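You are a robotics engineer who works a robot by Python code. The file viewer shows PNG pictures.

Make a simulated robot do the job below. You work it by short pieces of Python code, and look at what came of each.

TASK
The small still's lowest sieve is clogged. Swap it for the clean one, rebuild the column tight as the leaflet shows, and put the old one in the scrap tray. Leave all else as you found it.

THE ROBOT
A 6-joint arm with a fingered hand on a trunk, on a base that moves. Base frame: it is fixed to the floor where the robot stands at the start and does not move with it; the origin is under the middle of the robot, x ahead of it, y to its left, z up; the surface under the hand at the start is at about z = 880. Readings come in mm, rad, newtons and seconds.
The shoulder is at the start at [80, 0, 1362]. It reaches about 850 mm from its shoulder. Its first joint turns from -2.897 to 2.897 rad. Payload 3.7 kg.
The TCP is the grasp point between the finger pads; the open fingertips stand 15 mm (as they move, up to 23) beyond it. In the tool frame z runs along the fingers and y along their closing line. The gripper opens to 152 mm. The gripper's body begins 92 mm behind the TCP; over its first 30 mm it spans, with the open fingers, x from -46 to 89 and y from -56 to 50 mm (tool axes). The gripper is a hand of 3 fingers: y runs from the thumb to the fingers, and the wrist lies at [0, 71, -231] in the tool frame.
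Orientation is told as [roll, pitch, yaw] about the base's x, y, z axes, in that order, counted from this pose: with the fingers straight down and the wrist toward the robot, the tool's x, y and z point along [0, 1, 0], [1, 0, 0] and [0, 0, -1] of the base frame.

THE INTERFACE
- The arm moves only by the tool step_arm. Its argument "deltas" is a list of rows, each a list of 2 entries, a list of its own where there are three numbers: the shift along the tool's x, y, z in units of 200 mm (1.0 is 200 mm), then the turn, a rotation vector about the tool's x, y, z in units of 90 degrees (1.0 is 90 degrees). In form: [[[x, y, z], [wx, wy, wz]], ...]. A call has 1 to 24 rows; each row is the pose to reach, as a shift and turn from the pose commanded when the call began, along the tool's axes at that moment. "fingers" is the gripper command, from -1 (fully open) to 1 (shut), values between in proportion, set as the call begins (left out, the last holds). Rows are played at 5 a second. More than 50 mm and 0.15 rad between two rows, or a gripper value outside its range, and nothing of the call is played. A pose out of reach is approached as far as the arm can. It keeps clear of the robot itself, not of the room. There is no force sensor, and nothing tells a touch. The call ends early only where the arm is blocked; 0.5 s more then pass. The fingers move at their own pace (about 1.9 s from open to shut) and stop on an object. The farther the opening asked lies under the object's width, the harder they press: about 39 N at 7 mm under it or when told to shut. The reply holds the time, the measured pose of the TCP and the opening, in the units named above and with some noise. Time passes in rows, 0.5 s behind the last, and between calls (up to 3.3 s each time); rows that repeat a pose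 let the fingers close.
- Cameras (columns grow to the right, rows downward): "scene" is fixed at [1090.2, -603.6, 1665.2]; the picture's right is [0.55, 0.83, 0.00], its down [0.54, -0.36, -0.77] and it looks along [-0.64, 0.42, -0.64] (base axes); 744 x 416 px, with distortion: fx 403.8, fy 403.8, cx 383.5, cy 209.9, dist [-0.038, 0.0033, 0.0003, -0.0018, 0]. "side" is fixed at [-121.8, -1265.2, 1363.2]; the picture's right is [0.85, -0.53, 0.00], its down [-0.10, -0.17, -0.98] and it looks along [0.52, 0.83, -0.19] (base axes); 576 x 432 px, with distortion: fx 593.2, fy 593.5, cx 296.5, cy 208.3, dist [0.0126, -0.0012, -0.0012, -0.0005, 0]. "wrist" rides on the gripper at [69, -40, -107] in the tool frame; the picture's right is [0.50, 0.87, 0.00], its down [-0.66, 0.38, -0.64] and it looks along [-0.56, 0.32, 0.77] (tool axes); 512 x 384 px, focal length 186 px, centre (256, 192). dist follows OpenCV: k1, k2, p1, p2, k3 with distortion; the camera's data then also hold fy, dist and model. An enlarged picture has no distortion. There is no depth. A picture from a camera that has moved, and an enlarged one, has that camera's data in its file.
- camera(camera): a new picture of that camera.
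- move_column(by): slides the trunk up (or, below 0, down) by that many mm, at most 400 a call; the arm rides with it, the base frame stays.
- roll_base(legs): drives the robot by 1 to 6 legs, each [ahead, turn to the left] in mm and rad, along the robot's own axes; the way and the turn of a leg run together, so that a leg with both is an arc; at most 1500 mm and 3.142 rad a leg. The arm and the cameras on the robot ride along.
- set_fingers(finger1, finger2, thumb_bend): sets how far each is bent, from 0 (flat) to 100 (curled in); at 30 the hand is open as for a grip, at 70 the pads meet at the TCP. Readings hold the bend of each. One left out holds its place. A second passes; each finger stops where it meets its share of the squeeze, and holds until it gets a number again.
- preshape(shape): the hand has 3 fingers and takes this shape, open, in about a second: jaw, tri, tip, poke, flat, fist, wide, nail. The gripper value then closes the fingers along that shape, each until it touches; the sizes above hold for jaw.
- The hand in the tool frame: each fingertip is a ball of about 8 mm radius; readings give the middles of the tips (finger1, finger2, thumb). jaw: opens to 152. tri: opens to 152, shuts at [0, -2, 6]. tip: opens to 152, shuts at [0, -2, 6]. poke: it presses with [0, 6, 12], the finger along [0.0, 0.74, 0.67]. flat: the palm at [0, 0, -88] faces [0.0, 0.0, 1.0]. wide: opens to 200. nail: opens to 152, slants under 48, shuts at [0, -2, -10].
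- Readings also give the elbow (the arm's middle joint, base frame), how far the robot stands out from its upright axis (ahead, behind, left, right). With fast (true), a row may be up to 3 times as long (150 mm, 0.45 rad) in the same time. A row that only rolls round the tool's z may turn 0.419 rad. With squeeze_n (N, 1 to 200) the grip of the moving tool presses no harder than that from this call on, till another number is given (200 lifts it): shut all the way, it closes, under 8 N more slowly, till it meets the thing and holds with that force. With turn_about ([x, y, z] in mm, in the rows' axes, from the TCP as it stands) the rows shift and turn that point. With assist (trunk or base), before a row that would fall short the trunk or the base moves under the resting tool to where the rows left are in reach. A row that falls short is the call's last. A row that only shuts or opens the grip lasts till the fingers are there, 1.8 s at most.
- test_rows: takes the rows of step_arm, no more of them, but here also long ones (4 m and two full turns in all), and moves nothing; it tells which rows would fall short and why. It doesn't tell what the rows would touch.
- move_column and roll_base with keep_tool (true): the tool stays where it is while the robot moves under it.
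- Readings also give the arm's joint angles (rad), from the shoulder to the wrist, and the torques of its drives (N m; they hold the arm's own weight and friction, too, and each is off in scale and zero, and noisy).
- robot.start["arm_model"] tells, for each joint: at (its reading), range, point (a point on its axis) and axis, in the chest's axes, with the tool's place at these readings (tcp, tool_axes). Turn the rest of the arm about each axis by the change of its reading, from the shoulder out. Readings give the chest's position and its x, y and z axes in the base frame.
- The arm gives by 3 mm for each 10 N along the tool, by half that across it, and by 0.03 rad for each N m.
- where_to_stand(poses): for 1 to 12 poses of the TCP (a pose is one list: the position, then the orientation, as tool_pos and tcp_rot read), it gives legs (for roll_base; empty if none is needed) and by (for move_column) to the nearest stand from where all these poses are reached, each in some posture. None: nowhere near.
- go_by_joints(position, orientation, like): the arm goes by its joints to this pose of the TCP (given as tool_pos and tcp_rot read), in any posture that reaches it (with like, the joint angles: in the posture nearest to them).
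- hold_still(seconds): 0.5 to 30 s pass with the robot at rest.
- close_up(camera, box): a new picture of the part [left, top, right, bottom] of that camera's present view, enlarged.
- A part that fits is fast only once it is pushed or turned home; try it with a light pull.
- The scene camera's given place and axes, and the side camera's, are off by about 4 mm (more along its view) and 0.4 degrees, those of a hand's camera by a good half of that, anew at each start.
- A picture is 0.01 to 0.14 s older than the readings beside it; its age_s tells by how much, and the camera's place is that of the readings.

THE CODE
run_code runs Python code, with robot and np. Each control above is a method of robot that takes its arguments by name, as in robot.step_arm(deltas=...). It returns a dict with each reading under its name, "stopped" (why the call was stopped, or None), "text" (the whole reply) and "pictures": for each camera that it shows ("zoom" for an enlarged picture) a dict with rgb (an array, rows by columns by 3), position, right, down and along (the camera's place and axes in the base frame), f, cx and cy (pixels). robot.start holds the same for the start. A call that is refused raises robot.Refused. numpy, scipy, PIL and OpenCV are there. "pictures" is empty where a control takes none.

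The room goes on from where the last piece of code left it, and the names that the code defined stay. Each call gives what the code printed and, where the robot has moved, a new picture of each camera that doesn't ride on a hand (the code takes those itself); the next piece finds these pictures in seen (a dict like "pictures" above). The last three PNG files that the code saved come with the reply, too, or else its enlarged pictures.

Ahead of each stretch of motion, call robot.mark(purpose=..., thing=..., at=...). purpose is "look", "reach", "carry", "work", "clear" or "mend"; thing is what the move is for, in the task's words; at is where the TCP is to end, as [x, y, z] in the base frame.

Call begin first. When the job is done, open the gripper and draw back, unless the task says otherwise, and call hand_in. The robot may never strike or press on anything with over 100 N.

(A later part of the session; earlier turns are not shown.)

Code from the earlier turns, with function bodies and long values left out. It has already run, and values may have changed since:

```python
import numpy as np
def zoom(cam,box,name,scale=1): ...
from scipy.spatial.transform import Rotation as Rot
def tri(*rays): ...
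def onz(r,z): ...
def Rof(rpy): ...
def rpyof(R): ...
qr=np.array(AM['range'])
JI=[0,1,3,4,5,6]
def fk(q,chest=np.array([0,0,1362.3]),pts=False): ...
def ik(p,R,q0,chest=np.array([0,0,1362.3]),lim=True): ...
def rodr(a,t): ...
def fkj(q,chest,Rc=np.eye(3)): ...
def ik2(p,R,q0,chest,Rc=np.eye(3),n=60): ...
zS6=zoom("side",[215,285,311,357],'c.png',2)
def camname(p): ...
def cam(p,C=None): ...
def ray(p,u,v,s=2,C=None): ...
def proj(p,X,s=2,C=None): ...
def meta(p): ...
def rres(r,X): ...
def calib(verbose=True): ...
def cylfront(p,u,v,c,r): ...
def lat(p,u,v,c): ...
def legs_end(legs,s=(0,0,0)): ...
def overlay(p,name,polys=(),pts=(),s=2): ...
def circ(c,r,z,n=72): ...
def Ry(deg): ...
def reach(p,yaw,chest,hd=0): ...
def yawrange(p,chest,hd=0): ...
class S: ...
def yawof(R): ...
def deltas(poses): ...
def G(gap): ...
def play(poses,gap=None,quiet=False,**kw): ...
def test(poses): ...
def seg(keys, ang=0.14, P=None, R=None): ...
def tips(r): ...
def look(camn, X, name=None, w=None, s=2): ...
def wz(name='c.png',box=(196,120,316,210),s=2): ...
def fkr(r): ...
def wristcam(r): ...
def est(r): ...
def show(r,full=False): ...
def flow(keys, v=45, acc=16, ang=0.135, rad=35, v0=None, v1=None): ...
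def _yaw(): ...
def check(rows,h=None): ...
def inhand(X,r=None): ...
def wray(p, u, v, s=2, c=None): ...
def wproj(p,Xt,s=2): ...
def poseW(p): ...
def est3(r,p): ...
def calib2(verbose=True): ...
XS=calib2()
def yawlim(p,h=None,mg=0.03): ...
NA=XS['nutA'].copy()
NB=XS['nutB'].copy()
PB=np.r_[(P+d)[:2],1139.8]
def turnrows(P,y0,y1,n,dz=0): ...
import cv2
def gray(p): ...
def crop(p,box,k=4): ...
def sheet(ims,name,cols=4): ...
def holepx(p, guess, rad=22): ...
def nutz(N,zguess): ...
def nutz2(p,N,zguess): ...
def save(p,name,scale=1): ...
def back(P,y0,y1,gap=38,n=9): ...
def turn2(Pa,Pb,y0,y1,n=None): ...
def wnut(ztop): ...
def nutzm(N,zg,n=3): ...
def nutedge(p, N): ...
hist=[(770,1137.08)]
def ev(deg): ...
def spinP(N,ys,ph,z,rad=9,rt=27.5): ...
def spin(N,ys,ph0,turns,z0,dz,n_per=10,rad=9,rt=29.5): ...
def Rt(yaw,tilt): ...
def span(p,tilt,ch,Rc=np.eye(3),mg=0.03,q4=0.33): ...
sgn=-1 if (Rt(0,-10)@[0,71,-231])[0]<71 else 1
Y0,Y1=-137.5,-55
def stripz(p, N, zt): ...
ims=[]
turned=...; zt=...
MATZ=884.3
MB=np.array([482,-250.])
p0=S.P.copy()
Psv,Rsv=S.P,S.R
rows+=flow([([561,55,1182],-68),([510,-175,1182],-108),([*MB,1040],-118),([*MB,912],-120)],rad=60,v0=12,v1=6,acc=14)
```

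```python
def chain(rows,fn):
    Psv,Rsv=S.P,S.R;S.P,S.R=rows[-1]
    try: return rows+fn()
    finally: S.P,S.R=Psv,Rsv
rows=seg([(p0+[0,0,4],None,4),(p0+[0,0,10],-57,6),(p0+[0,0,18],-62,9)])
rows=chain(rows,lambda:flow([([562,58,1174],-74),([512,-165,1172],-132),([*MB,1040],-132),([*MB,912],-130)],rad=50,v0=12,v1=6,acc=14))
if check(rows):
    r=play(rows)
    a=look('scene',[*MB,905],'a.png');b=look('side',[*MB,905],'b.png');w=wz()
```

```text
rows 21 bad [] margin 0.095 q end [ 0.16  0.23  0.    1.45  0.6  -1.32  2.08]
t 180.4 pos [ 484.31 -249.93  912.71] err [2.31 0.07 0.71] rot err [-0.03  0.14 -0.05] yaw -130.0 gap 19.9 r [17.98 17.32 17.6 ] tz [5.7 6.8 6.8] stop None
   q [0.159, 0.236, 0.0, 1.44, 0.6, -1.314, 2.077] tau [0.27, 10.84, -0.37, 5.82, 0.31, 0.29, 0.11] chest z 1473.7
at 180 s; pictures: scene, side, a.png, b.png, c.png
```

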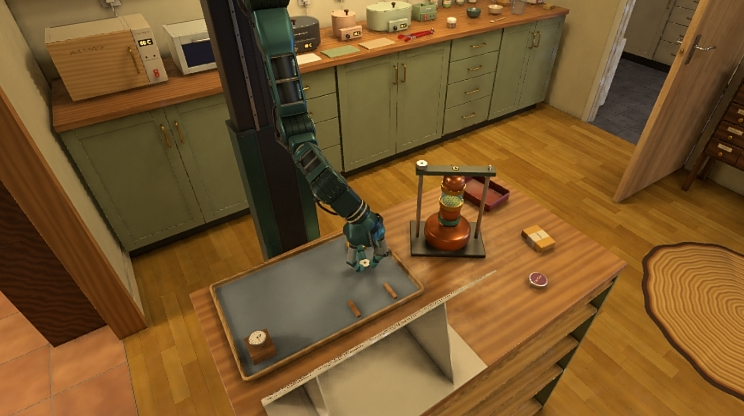

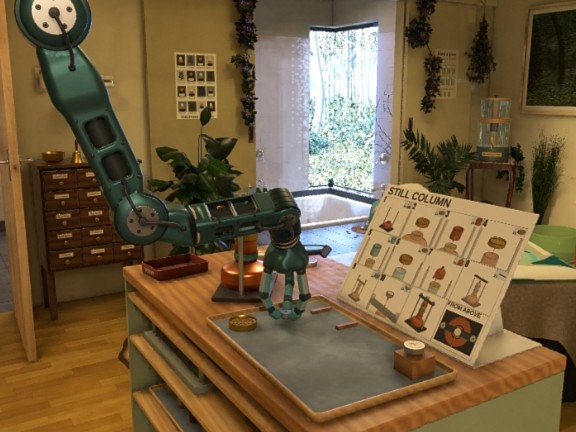

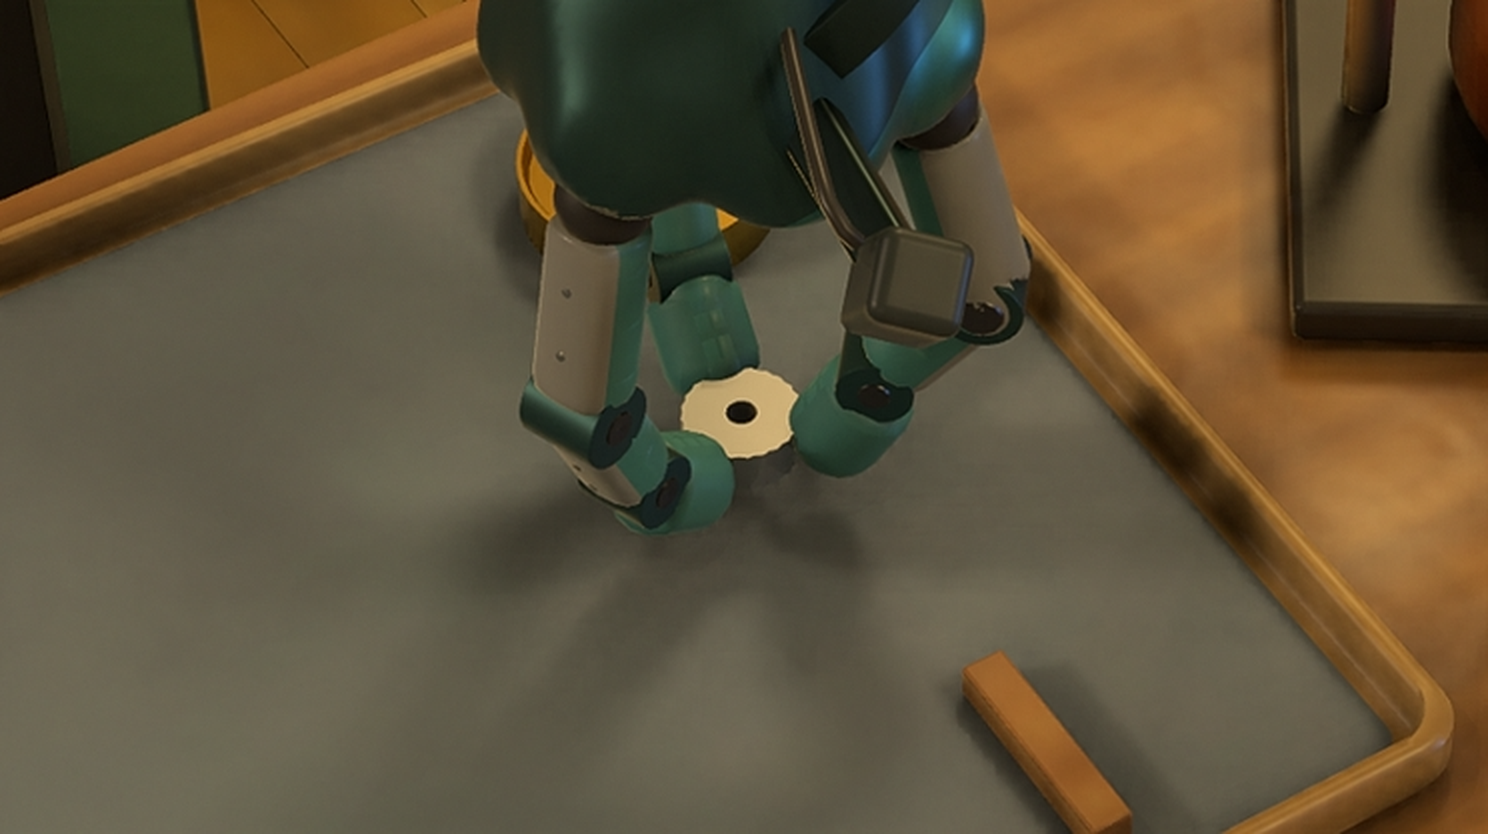

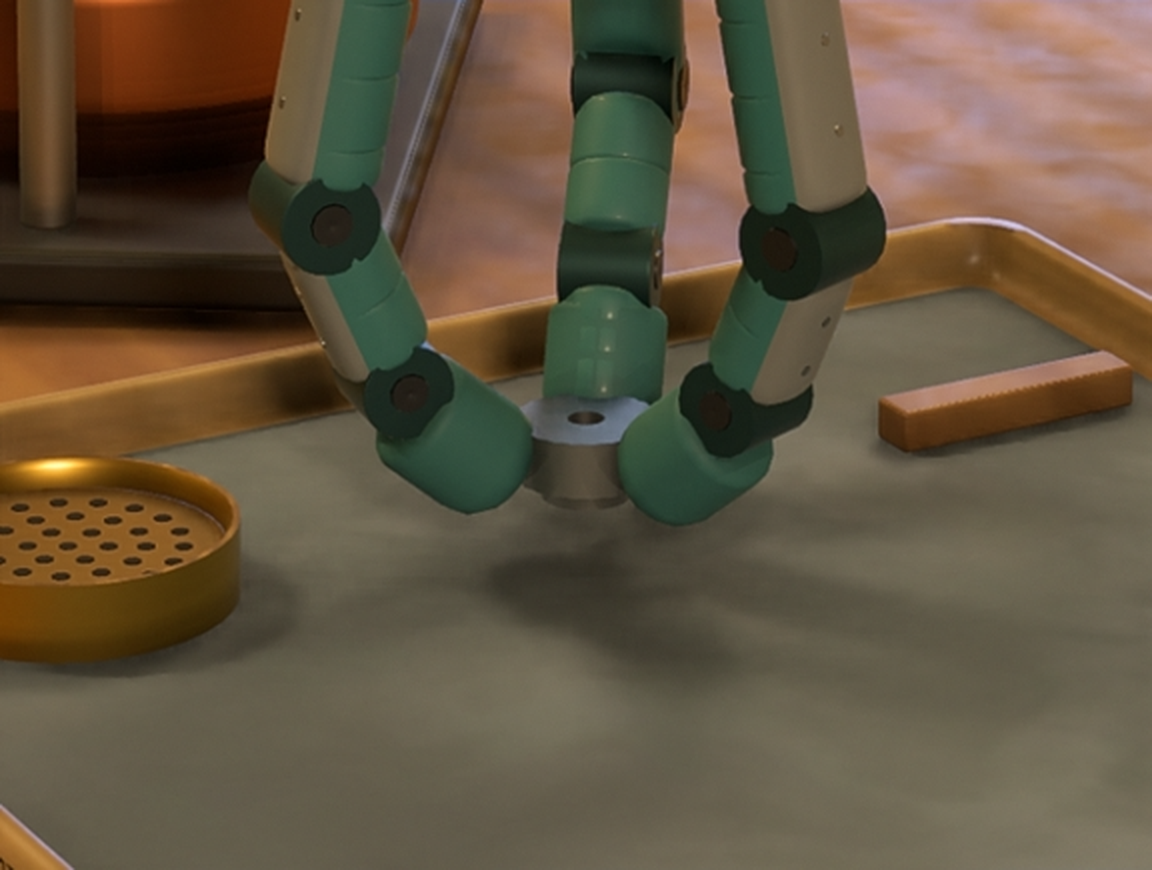

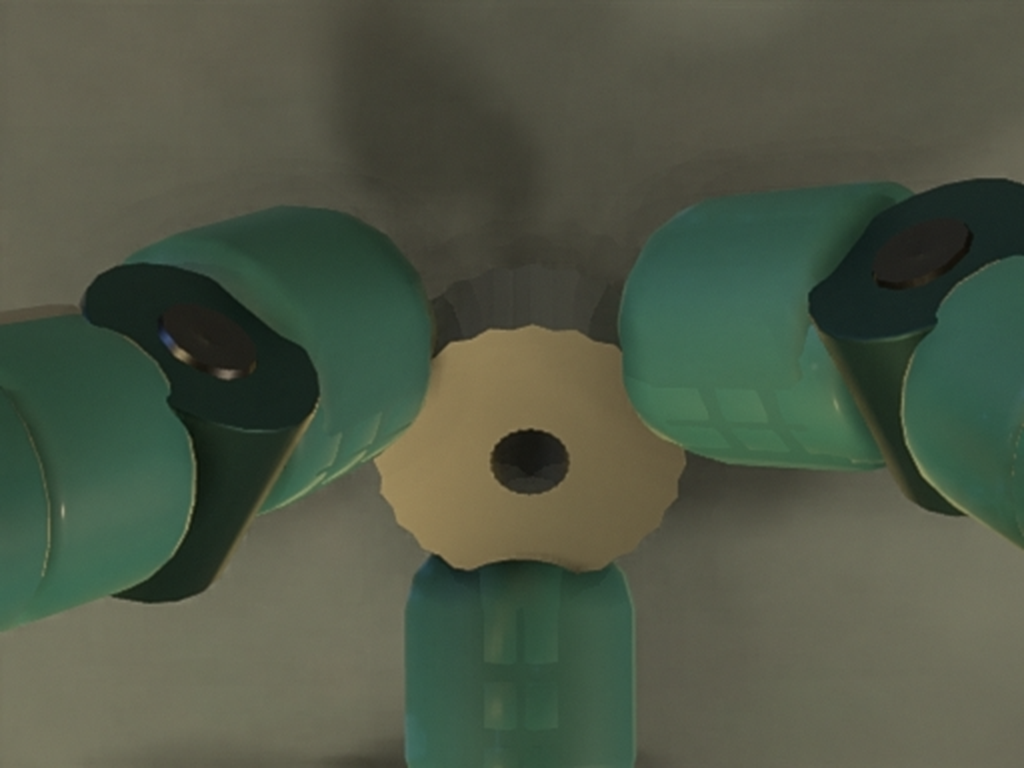

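```python
X,e=tri(ray(a,741,411),ray(b,586,417));print(X,e,inhand(X))
sv=XS['sieve'][:2];print('mat z',cylfront(zS6,334,566,sv,29.8)[2],XS['k3b'][2],XS['b1a'][2])
dz=X[2]-14.1-MATZ
r=play(seg([(S.P+[0,0,-dz*0.6],None,7),(S.P+[0,0,-dz],None,3)]))
NBmat=dict(P=S.P.copy(),est=est(r)[0],xy=X[:2].copy())
robot.mark(purpose="clear",thing="far nut",at=[482,-250,960])
r=play([(S.P,S.R)],gap=38,quiet=True)
a=look('scene',[*MB,905],'a.png',s=1);b=look('side',[*MB,905],'b.png',s=1.5)
robot.mark(purpose="reach",thing="near nut",at=[*map(float,NA[:2]),1139])
rows=flow([([*MB,975],-132),([590,-130,1150],-143),([NA[0]+135,NA[1],1175],-147)],rad=60,acc=14)
if check(rows): r=play(rows)
```

```text
[ 483.39 -251.43  908.55] [0.08, 0.08] [0.27 1.73 4.16]
mat z 884.5281877314549 884.1692050141041 891.2578842273509
t 181.5 pos [ 482.5  -250.57  901.82] err [ 0.5  -0.57 -0.03] rot err [-0.07  0.07 -0.08] yaw -130.1 gap 20.3 r [17.98 17.32 17.6 ] tz [5.7 6.8 6.8] stop None
   q [0.161, 0.232, 0.0, 1.405, 0.607, -1.283, 2.051] tau [0.3, 10.03, -0.87, 5.26, 0.39, 0.23, 0.13] chest z 1473.7
rows 12 bad [] margin 0.086 q end [-0.27  0.82  0.    1.44  0.19 -1.58  2.92]
t 185.3 pos [ 604.46  -73.37 1174.3 ] err [ 1.36 -0.76 -0.7 ] rot err [0.09 0.19 0.2 ] yaw -146.8 gap 39.4 r [26.92 27.35 26.9 ] tz [6.2 6.2 5.8] stop None
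   q [-0.265, 0.822, 0.0, 1.431, 0.194, -1.58, 2.911] tau [0.37, 16.5, -0.49, 5.44, 0.0, 0.55, 0.07] chest z 1473.7
at 185 s; pictures: scene, side, a.png, b.png
```

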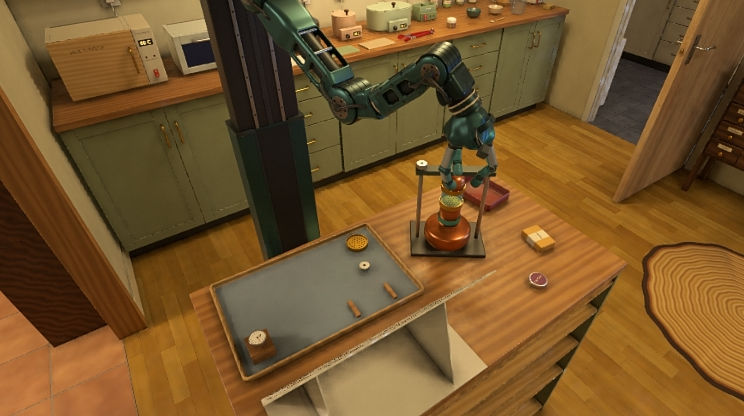

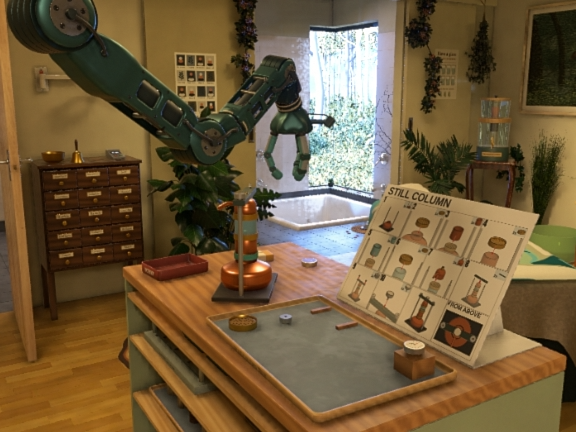

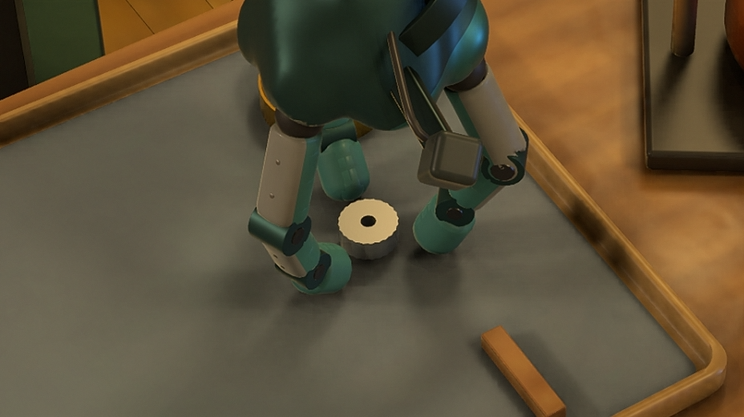

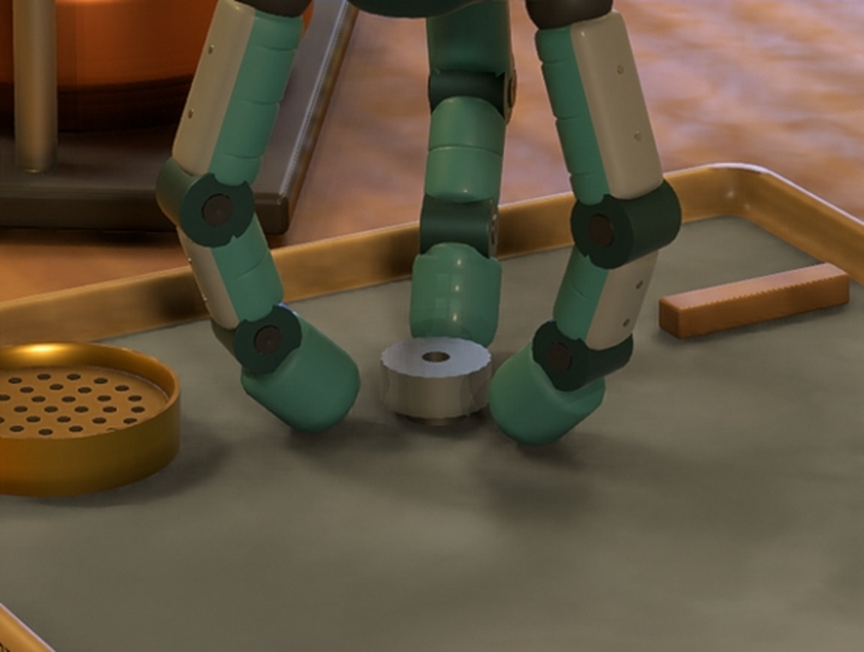

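```python
def heading(r):
    c=np.array(r['chest axes']);return np.arctan2(c[0,1],c[0,0])
def roll(d):
    h0=heading(S.last);r=robot.roll_base(legs=[[d,0]]);h1=heading(r);S.last=r
    S.R=Rot.from_euler('z',h1-h0).as_matrix()@S.R
    p=robot.camera(camera='wrist')['pictures']['wrist'];S.P=est3(r,p)[0];show(r);print(r['robot x, y, heading'],r['chest position'],np.degrees(h1));return r
print('nut on mat',tri(ray(a,368,221,1),ray(b,435,357,1.5)))
NBmat['top']=tri(ray(a,368,221,1),ray(b,435,357,1.5))[0]
r=roll(-135)
print(yawlim([*NA[:2],1140],mg=0.035),yawlim([*NA[:2],1146],mg=0.035))
YA0=-149
rows=seg([([*NA[:2],1160],-148,9),([*NA[:2],1146],YA0,6)])
if check(rows):
    r=play(rows)
    b=look('side',NA,'b.png');w=wz()
```

```text
nut on mat (array([ 481.85, -252.09,  898.06]), [0.04, 0.04])
t 187.1 pos [ 469.32  -76.02 1175.39] err [-0.37  0.17 -0.46] rot err [0.18 0.09 0.1 ] yaw -147.0 gap 39.6 r [26.92 27.35 26.9 ] tz [6.2 6.2 5.8] stop None
   q [-0.264, 0.82, 0.0, 1.431, 0.195, -1.578, 2.911] tau [0.99, 16.07, -0.8, 5.47, -0.15, 0.62, 0.11] chest z 1474.2
[-146.9, -252.5, 0.013] [-149.9, -251.8, 1474.2] 0.6646676946480012
(-151, -53) (-149, -53)
rows 5 bad [] margin 0.066 q end [-0.28  0.77  0.    1.41  0.16 -1.5   2.94]
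t 188.6 pos [ 471.12  -72.2  1144.49] err [ 3.02  0.41 -1.51] rot err [0.23 0.24 0.33] yaw -148.7 gap 39.6 r [26.92 27.35 26.9 ] tz [6.2 6.2 5.8] stop None
   q [-0.276, 0.775, 0.0, 1.4, 0.169, -1.497, 2.932] tau [0.53, 15.74, -1.0, 6.11, 0.05, 0.46, 0.02] chest z 1474.6
at 189 s; pictures: scene, side, b.png, c.png
```

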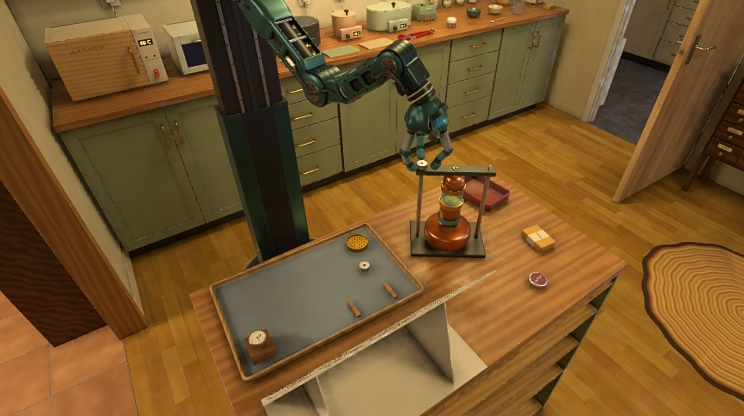

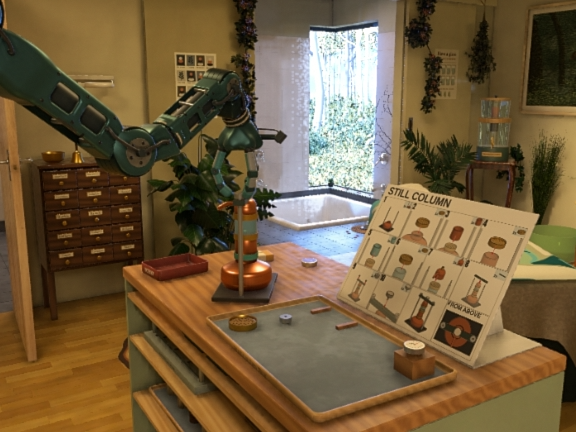

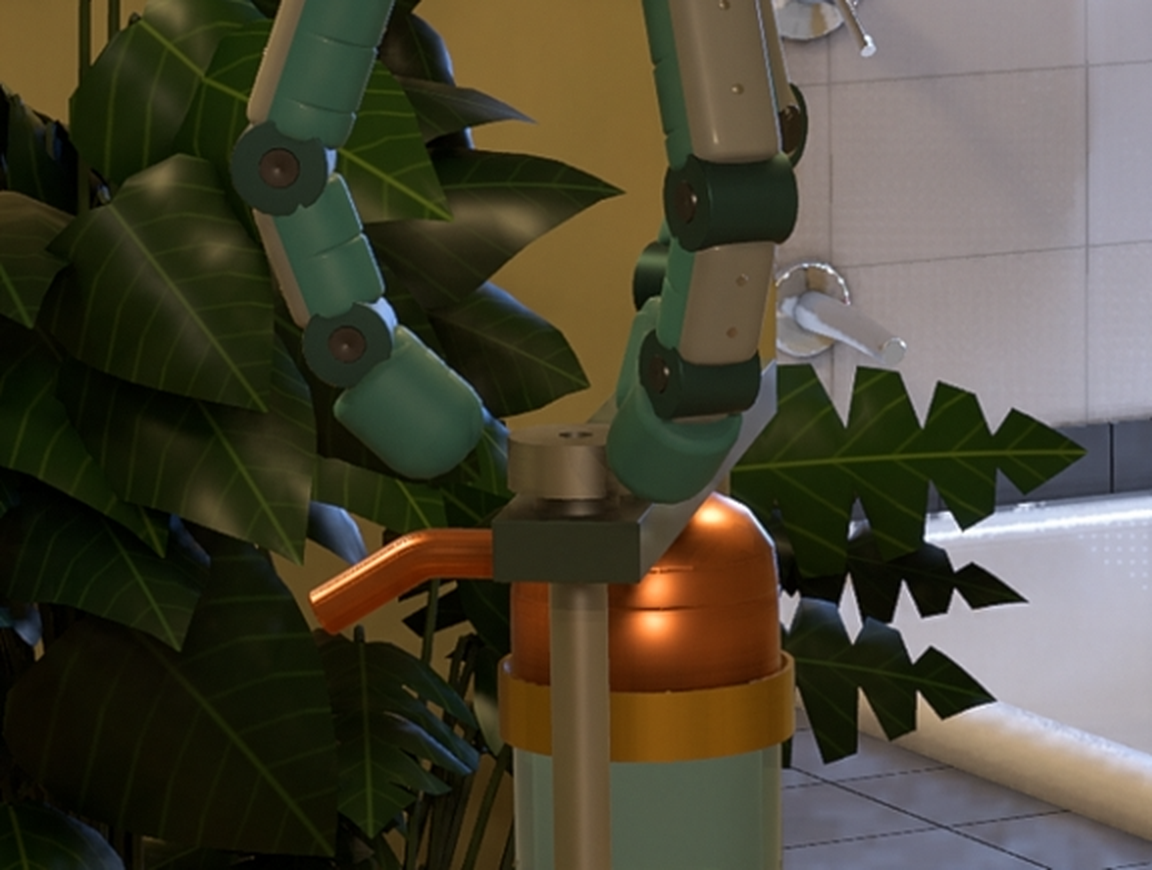

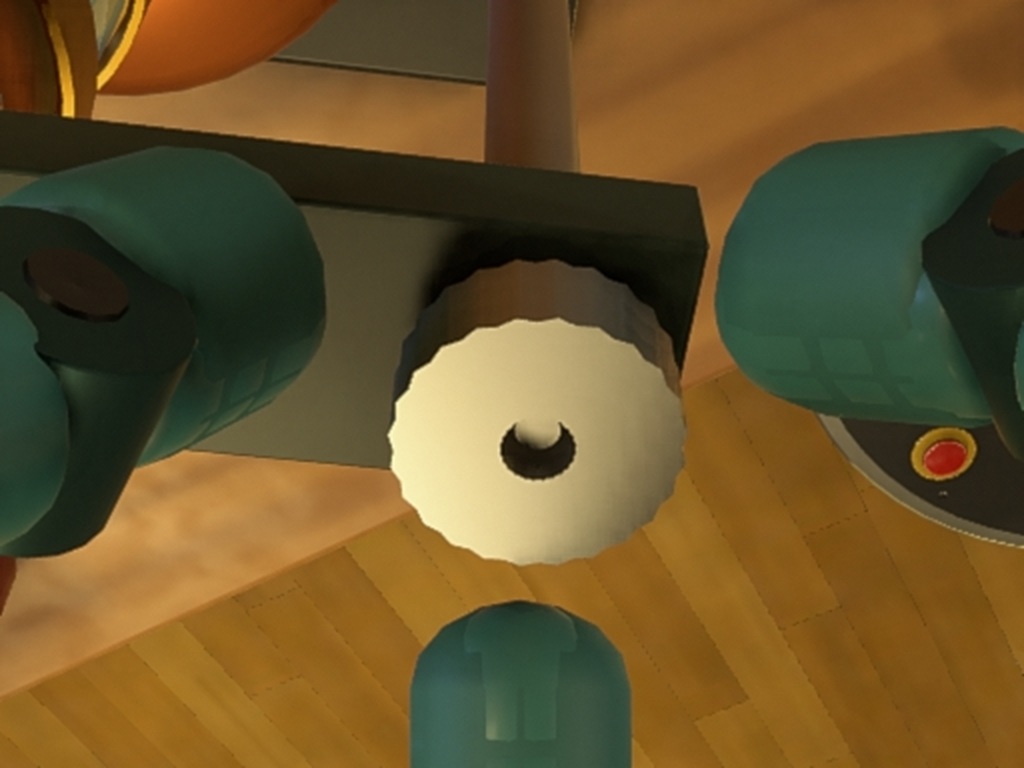

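```python
def bore(p,guess):
    g=gray(p);u0,v0=int(guess[0]/2),int(guess[1]/2);h=42
    q=g[v0-h:v0+h+1,u0-h:u0+h+1];hi=np.median(q);m=(q<0.55*hi).astype(np.uint8)
    n,lab,stt,cen=cv2.connectedComponentsWithStats(m)
    best=None
    for i in range(1,n):
        x,y,w_,h_,ar=stt[i]
        if 30<=w_<=46 and ar>150 and x>0 and y>0 and x+w_<2*h+1 and y+h_<2*h+1: best=(u0-h+x+w_/2,v0-h+y+h_-w_*0.405)
    return None if best is None else (best[0]*2,best[1]*2)
def nutoff(ztop,p=None):
    p=p or wz(None);P,R=est3(S.last,p);uv=bore(p,wproj(p,[0,0,P[2]-ztop]))
    if uv is None: return None,P
    o=onz(wray(p,*uv),P[2]-ztop);d=R@np.r_[o[:2],0];return d[:2],P
print(bore(w,(520,450)),nutoff(NA[2],w))
d,P=nutoff(NA[2],w)
PaA=np.r_[S.P[:2]+d,1139.6+(S.P[2]-P[2])*0.6];print(PaA)
r=play(seg([(PaA,YA0,3.5)]))
print(nutoff(NA[2]))
robot.mark(purpose="work",thing="near nut",at=[*map(float,PaA)])
YA1=-55;PbA=PaA+[0,0.5,0.3]
r=play([(S.P,S.R)]+turn2(PaA,PbA,YA0,YA1,n=13),gap=0,squeeze_n=30);turnedA=YA1-YA0
b=look('side',NA,'b.png');w=wz()
```

```text
(np.float64(538.0), np.float64(449.22)) (array([-3.1 , -0.71]), array([ 470.94,  -72.07, 1144.5 ]))
[ 465.    -73.32 1140.5 ]
t 189.3 pos [ 466.56  -73.36 1139.19] err [ 1.56 -0.04 -1.31] rot err [0.2  0.21 0.37] yaw -148.6 gap 39.6 r [26.92 27.35 26.9 ] tz [6.2 6.2 5.8] stop None
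   q [-0.276, 0.756, 0.0, 1.419, 0.169, -1.497, 2.93] tau [1.32, 15.9, -1.26, 5.73, -0.09, 0.62, 0.12] chest z 1474.6
(array([0.32, 0.47]), array([ 466.76,  -73.58, 1139.63]))
t 193.3 pos [ 468.73  -73.39 1138.85] err [ 3.73 -0.57 -1.95] rot err [0.21 0.2  0.21] yaw -54.8 gap 22.8 r [17.07 17.8  18.3 ] tz [4.7 5.1 5.1] stop None
   q [-0.192, 1.138, 0.0, 0.59, 0.693, -1.955, 1.354] tau [-0.27, 18.27, 0.15, 4.56, 0.68, -0.76, 0.28] chest z 1474.7
at 193 s; pictures: scene, side, b.png, c.png
```

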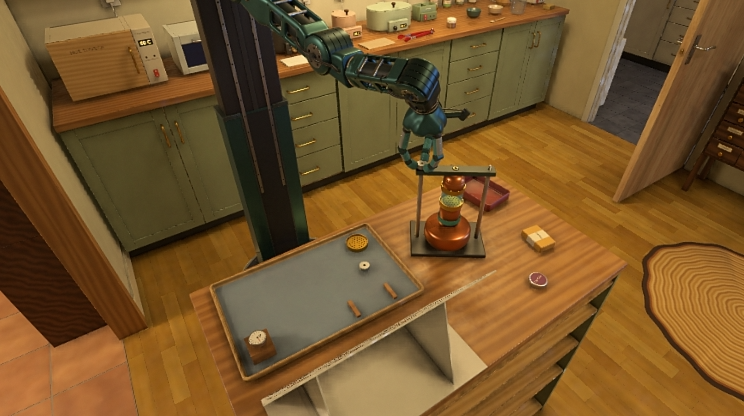

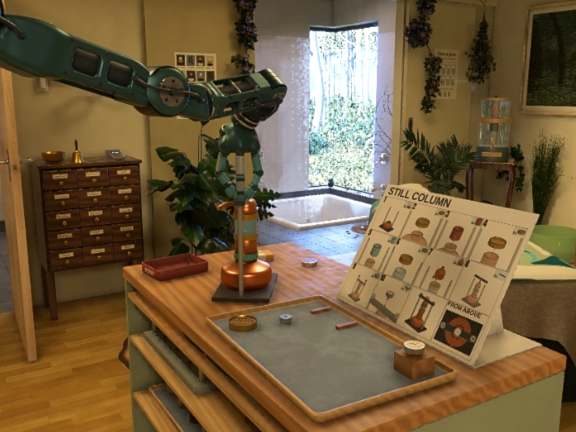

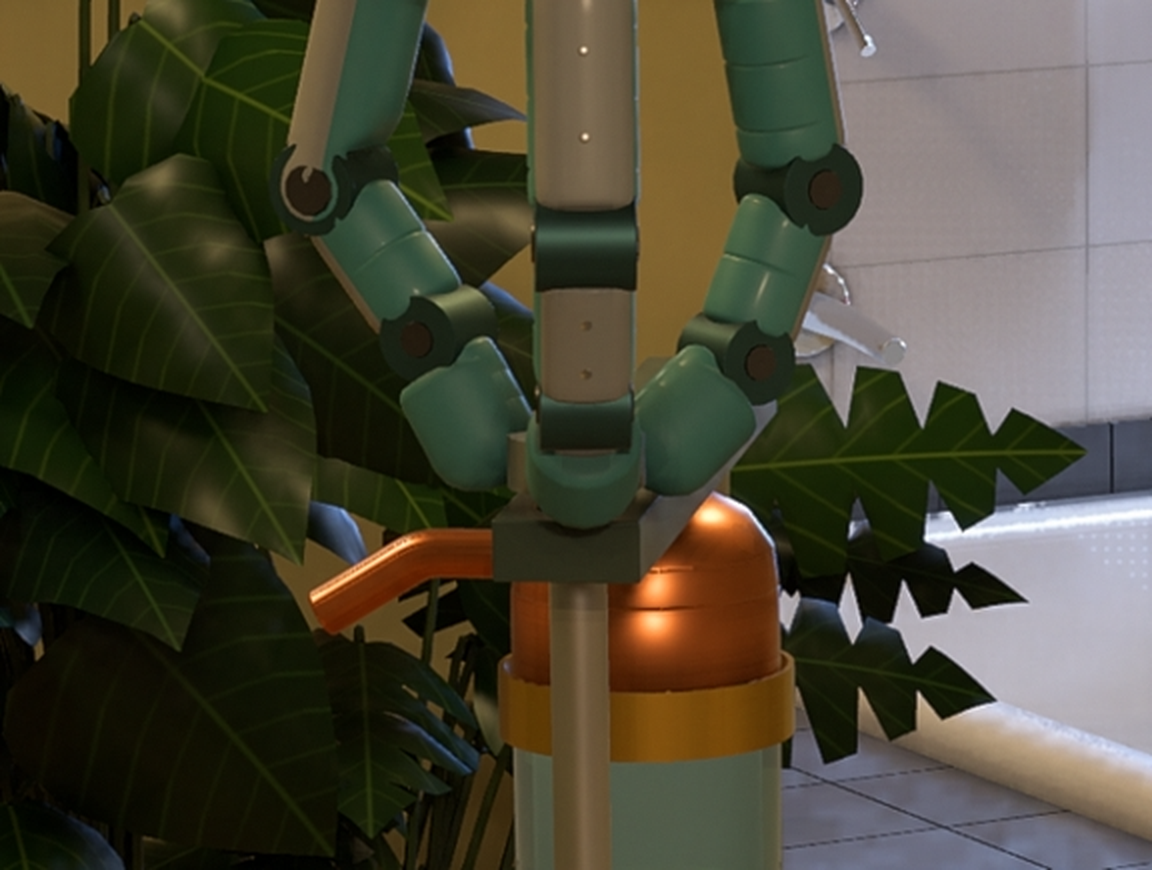

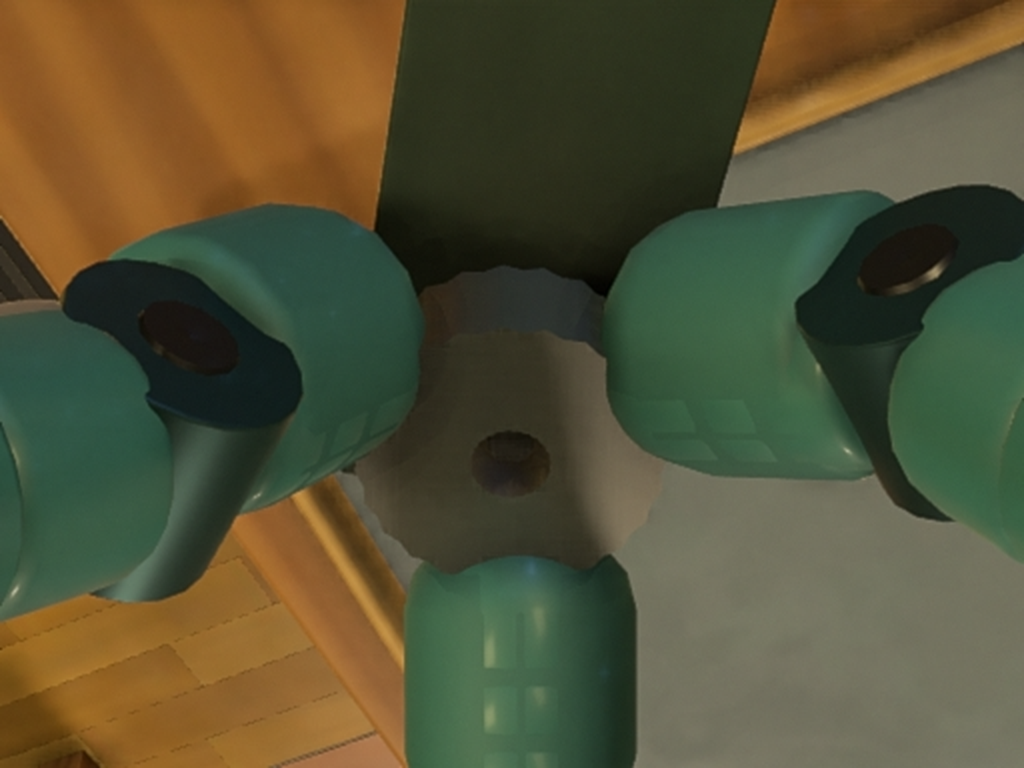

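```python
def roll_rows(Pa,Pb,y0,y1,prof):
    # pure rolls; the small shift goes into the first and last rows, which turn least
    prof=np.array(prof,float);c=np.cumsum(prof)/prof.sum();Pa=np.array(Pa,float);Pb=np.array(Pb,float);Pm=(Pa+Pb)/2
    tot=abs(np.radians(y1-y0));assert tot*prof[0]/prof.sum()<0.149 and tot*prof[-1]/prof.sum()<0.149
    return [((Pb if i==len(c)-1 else Pm),Ry(y0+(y1-y0)*k)) for i,k in enumerate(c)]
PS=[.13,.21,.25,.26,.26,.23,.18,.12];PR=[.14,.3,.38,.38,.3,.14]
zt=1135.3+turnedA*0.0025;xyA=PaA[:2]+[0.6,0.5];xyB=PaA[:2]+[1.4,0.3];zb=1.0
for k in range(7):
    Pa=np.r_[xyA,zt+4.2+zb];Pb=np.r_[xyB,zt+4.7+zb]
    r=play([(S.P,S.R)]+roll_rows(S.P,Pa,S.yaw(),YA0,PR),gap=38,quiet=True)
    z2=nutzm(NA,zt);d,P=nutoff(zt)
    print('turned',turnedA,'nut top',round(z2,2),'expected',round(zt,2),'hand',P,'off',d)
    if abs(z2-zt)>0.5 or (d is not None and np.linalg.norm(d)>3): print('off trend');break
    zt=0.5*(zt+z2)
    if d is not None: xyA=xyA+0.5*d
    r=play([(S.P,S.R)]+roll_rows(Pa,Pb,YA0,YA1,PS),gap=0,squeeze_n=20,quiet=True);turnedA+=YA1-YA0;zt+=0.24
    print('    err',est(r)[0]-S.P,r['joint torques'],r['finger_gap'],r['t'])
    if r['stopped']: break
b=look('side',NA,'b.png',s=1.5)
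```

```text
turned 94 nut top 1135.08 expected 1135.53 hand [ 467.91  -72.06 1139.54] off [-0.39  0.1 ]
    err [ 1.55  1.21 -2.05] [1.07, 20.51, -1.05, 6.01, 0.45, 0.01, 0.02] 23.2 199.4
turned 188 nut top 1135.33 expected 1135.55 hand [ 467.34  -71.99 1140.21] off [-0.7   0.08]
    err [ 0.86  0.79 -1.58] [0.65, 19.97, -0.16, 5.48, 0.48, 0.0, 0.12] 22.4 205.4
turned 282 nut top 1135.54 expected 1135.68 hand [ 465.81  -71.75 1139.01] off [ 1.3  -1.31]
    err [ 0.62 -0.14 -1.98] [-0.39, 21.11, -0.65, 6.34, 0.91, 0.38, -0.15] 22.2 211.5
turned 376 nut top 1135.81 expected 1135.85 hand [ 467.91  -72.86 1140.6 ] off [-0.59  0.4 ]
    err [ 1.6   1.39 -1.41] [0.37, 19.81, -0.05, 5.48, 0.66, -0.28, 0.17] 22.0 217.4
turned 470 nut top 1136.06 expected 1136.07 hand [ 467.7   -72.85 1140.31] off [-0.28  0.22]
    err [ 1.56  1.26 -2.11] [2.05, 20.04, -0.79, 6.75, 0.24, 0.14, -0.01] 21.0 224.4
turned 564 nut top 1136.33 expected 1136.31 hand [ 467.31  -72.28 1140.64] off [ 0.13 -0.57]
    err [ 1.59  1.26 -1.44] [0.6, 20.38, 0.3, 5.34, 0.42, -0.05, 0.06] 21.9 230.8
turned 658 nut top 1136.59 expected 1136.56 hand [ 468.08  -72.53 1141.33] off [-0.51  0.16]
    err [ 1.69  1.12 -1.29] [1.38, 21.9, -0.26, 5.66, 0.36, 0.27, -0.01] 22.2 237.5
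at 237 s; pictures: scene, side, b.png
```

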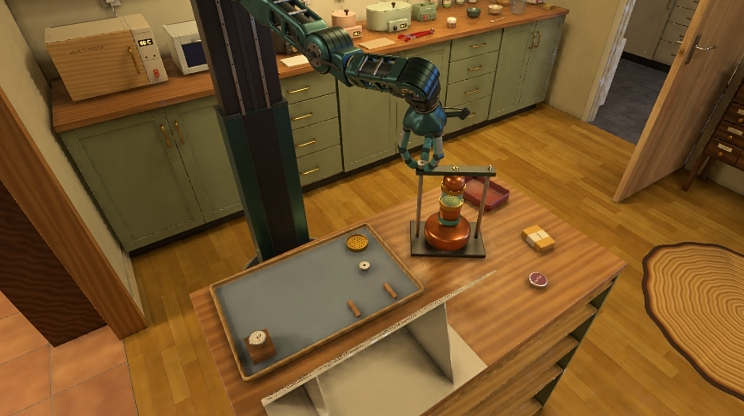

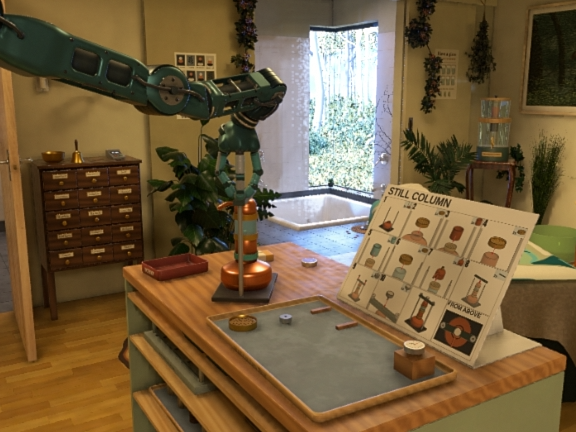

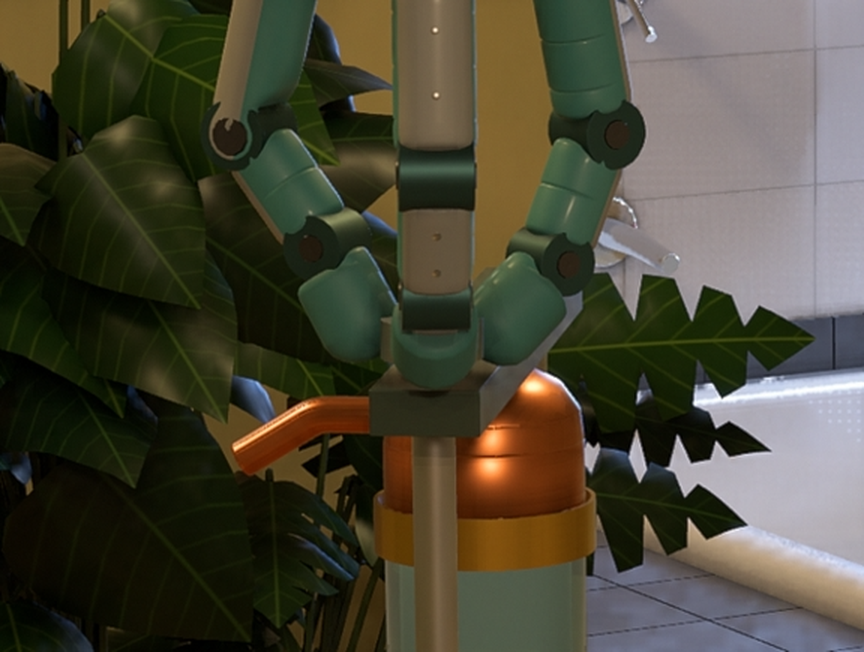

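```python
ims=[]
for k in range(11):
    last=zt>1138.45
    Pa=np.r_[xyA,zt+4.2+zb];Pb=np.r_[xyB,zt+4.7+zb+(2.0 if last else 0)]
    r=play([(S.P,S.R)]+roll_rows(S.P,Pa,S.yaw(),YA0,PR),gap=38,quiet=True)
    z2=nutzm(NA,zt);d,P=nutoff(zt)
    print('turned',turnedA,'nut top',round(z2,2),'expected',round(zt,2),'hand',P,'off',d)
    if abs(z2-zt)>0.5 or (d is not None and np.linalg.norm(d)>3): print('off trend');break
    zt=0.5*(zt+z2)
    if d is not None: xyA=xyA+0.4*d
    r=play([(S.P,S.R)]+roll_rows(Pa,Pb,YA0,YA1,PS),gap=0,squeeze_n=20,quiet=True);turnedA+=YA1-YA0;zt+=0.25
    e=est(r)[0]-S.P;print('    err',e,r['joint torques'],r['finger_gap'],r['t'])
    if r['stopped']: break
    if last:
        ims.append(crop(look('side',NA),(470,370,690,540)))
        if e[2]>-2.0 or zt>1138.95: print('look');break
if ims: sheet(ims,'a.png',3)
```

```text
turned 752 nut top 1136.82 expected 1136.81 hand [ 466.49  -72.54 1142.15] off [ 0.31 -0.49]
    err [ 1.61 -0.47 -2.55] [-0.25, 18.86, 0.01, 5.78, 0.99, -0.11, 0.04] 22.3 244.0
turned 846 nut top 1137.06 expected 1137.07 hand [ 468.    -72.89 1141.09] off [-0.45 -0.15]
    err [ 1.65  1.12 -1.68] [0.51, 19.12, -0.14, 6.14, 0.52, -0.08, 0.11] 23.3 249.8
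turned 940 nut top 1137.33 expected 1137.32 hand [ 466.77  -72.6  1141.86] off [ 0.36 -0.03]
    err [ 2.46  0.68 -1.61] [0.24, 19.34, -1.08, 5.27, 0.81, 0.02, -0.07] 20.7 256.2
turned 1034 nut top 1137.56 expected 1137.57 hand [ 467.04  -72.83 1141.8 ] off [0.54 0.25]
    err [ 1.89  0.8  -1.97] [0.65, 20.12, -0.59, 6.23, 0.62, -0.08, 0.11] 20.3 262.7
turned 1128 nut top 1137.83 expected 1137.82 hand [ 467.39  -72.21 1143.39] off [-0.64  0.23]
    err [ 1.61  0.61 -1.23] [0.83, 20.19, -0.38, 6.53, 0.72, 0.04, 0.03] 21.4 269.7
turned 1222 nut top 1138.1 expected 1138.07 hand [ 466.68  -73.11 1142.32] off [ 0.99 -0.57]
    err [ 1.76  0.63 -2.11] [0.39, 18.34, 0.1, 5.36, 0.39, -0.2, 0.09] 20.3 275.8
turned 1316 nut top 1138.33 expected 1138.34 hand [ 468.17  -73.3  1143.07] off [-0.93  0.2 ]
    err [ 1.79  1.21 -1.67] [1.23, 20.09, -0.37, 5.8, 0.44, -0.11, -0.03] 20.8 281.8
turned 1410 nut top 1138.6 expected 1138.59 hand [ 468.31  -73.8  1142.68] off [-0.71  0.76]
    err [ 2.89  1.11 -3.66] [0.83, 22.1, -0.57, 6.4, 0.53, -0.06, 0.04] 21.3 287.4
turned 1504 nut top 1138.83 expected 1138.84 hand [ 467.87  -71.8  1143.34] off [ 0.11 -0.37]
    err [ 2.03  0.6  -1.74] [0.71, 18.47, -0.74, 5.09, 0.42, -0.09, 0.18] 21.2 292.9
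look
at 293 s; pictures: scene, side, a.png
```

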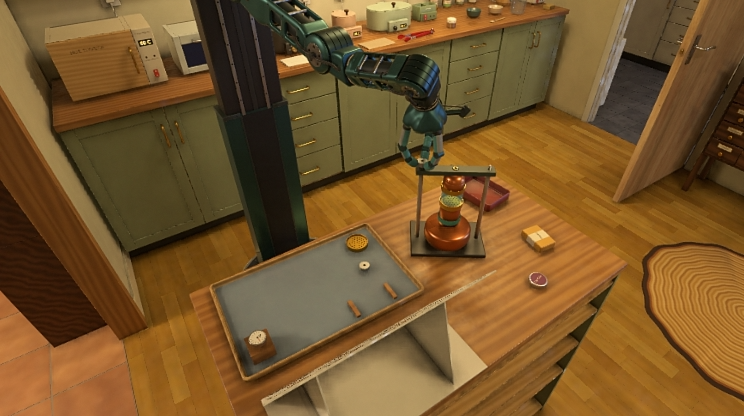

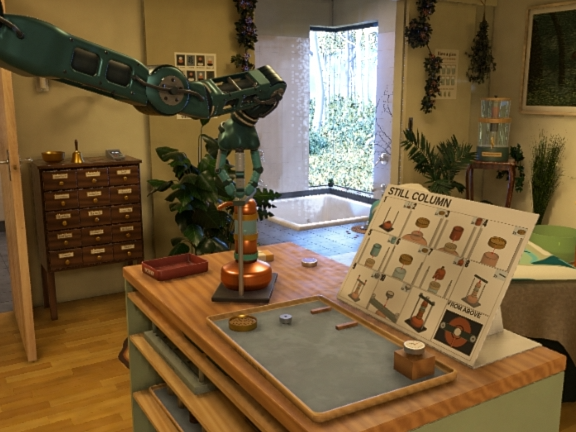

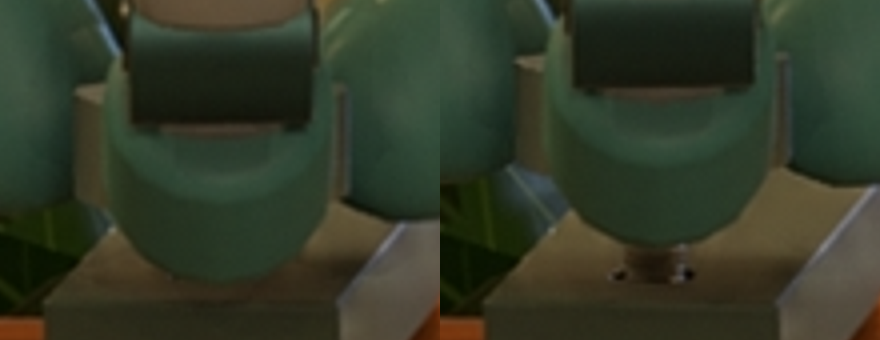

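```python
MA=np.array([408,-310.])
robot.mark(purpose="carry",thing="near nut",at=[408,-310,902])
p0=S.P.copy();NAfree=dict(P=p0.copy(),est=est(S.last)[0])
rows=seg([(p0+[0,0,4],-56,4),(p0+[0,0,10],-60,6),(p0+[0,0,18],-66,9)])
rows=chain(rows,lambda:flow([([465,-76,1174],-82),([440,-190,1160],-128),([*MA,1030],-136),([*MA,912],-136)],rad=50,v0=12,v1=6,acc=14))
if check(rows):
    r=play(rows)
    a=look('scene',[*MA,905],'a.png');b=look('side',[*MA,905],'b.png')
```

```text
rows 20 bad [] margin 0.009 q end [ 0.26  0.43  0.    1.13  0.62 -1.22  2.01]
t 297.6 pos [ 411.02 -308.41  910.26] err [ 3.02  1.59 -1.74] rot err [-0.01  0.21  0.13] yaw -135.9 gap 20.4 r [18.72 17.24 18.31] tz [6.1 5.1 6. ] stop None
   q [0.257, 0.454, 0.0, 1.089, 0.623, -1.206, 2.0] tau [0.7, 12.23, -0.29, 5.91, 0.34, 0.1, 0.25] chest z 1474.1
at 298 s; pictures: scene, side, a.png, b.png
```

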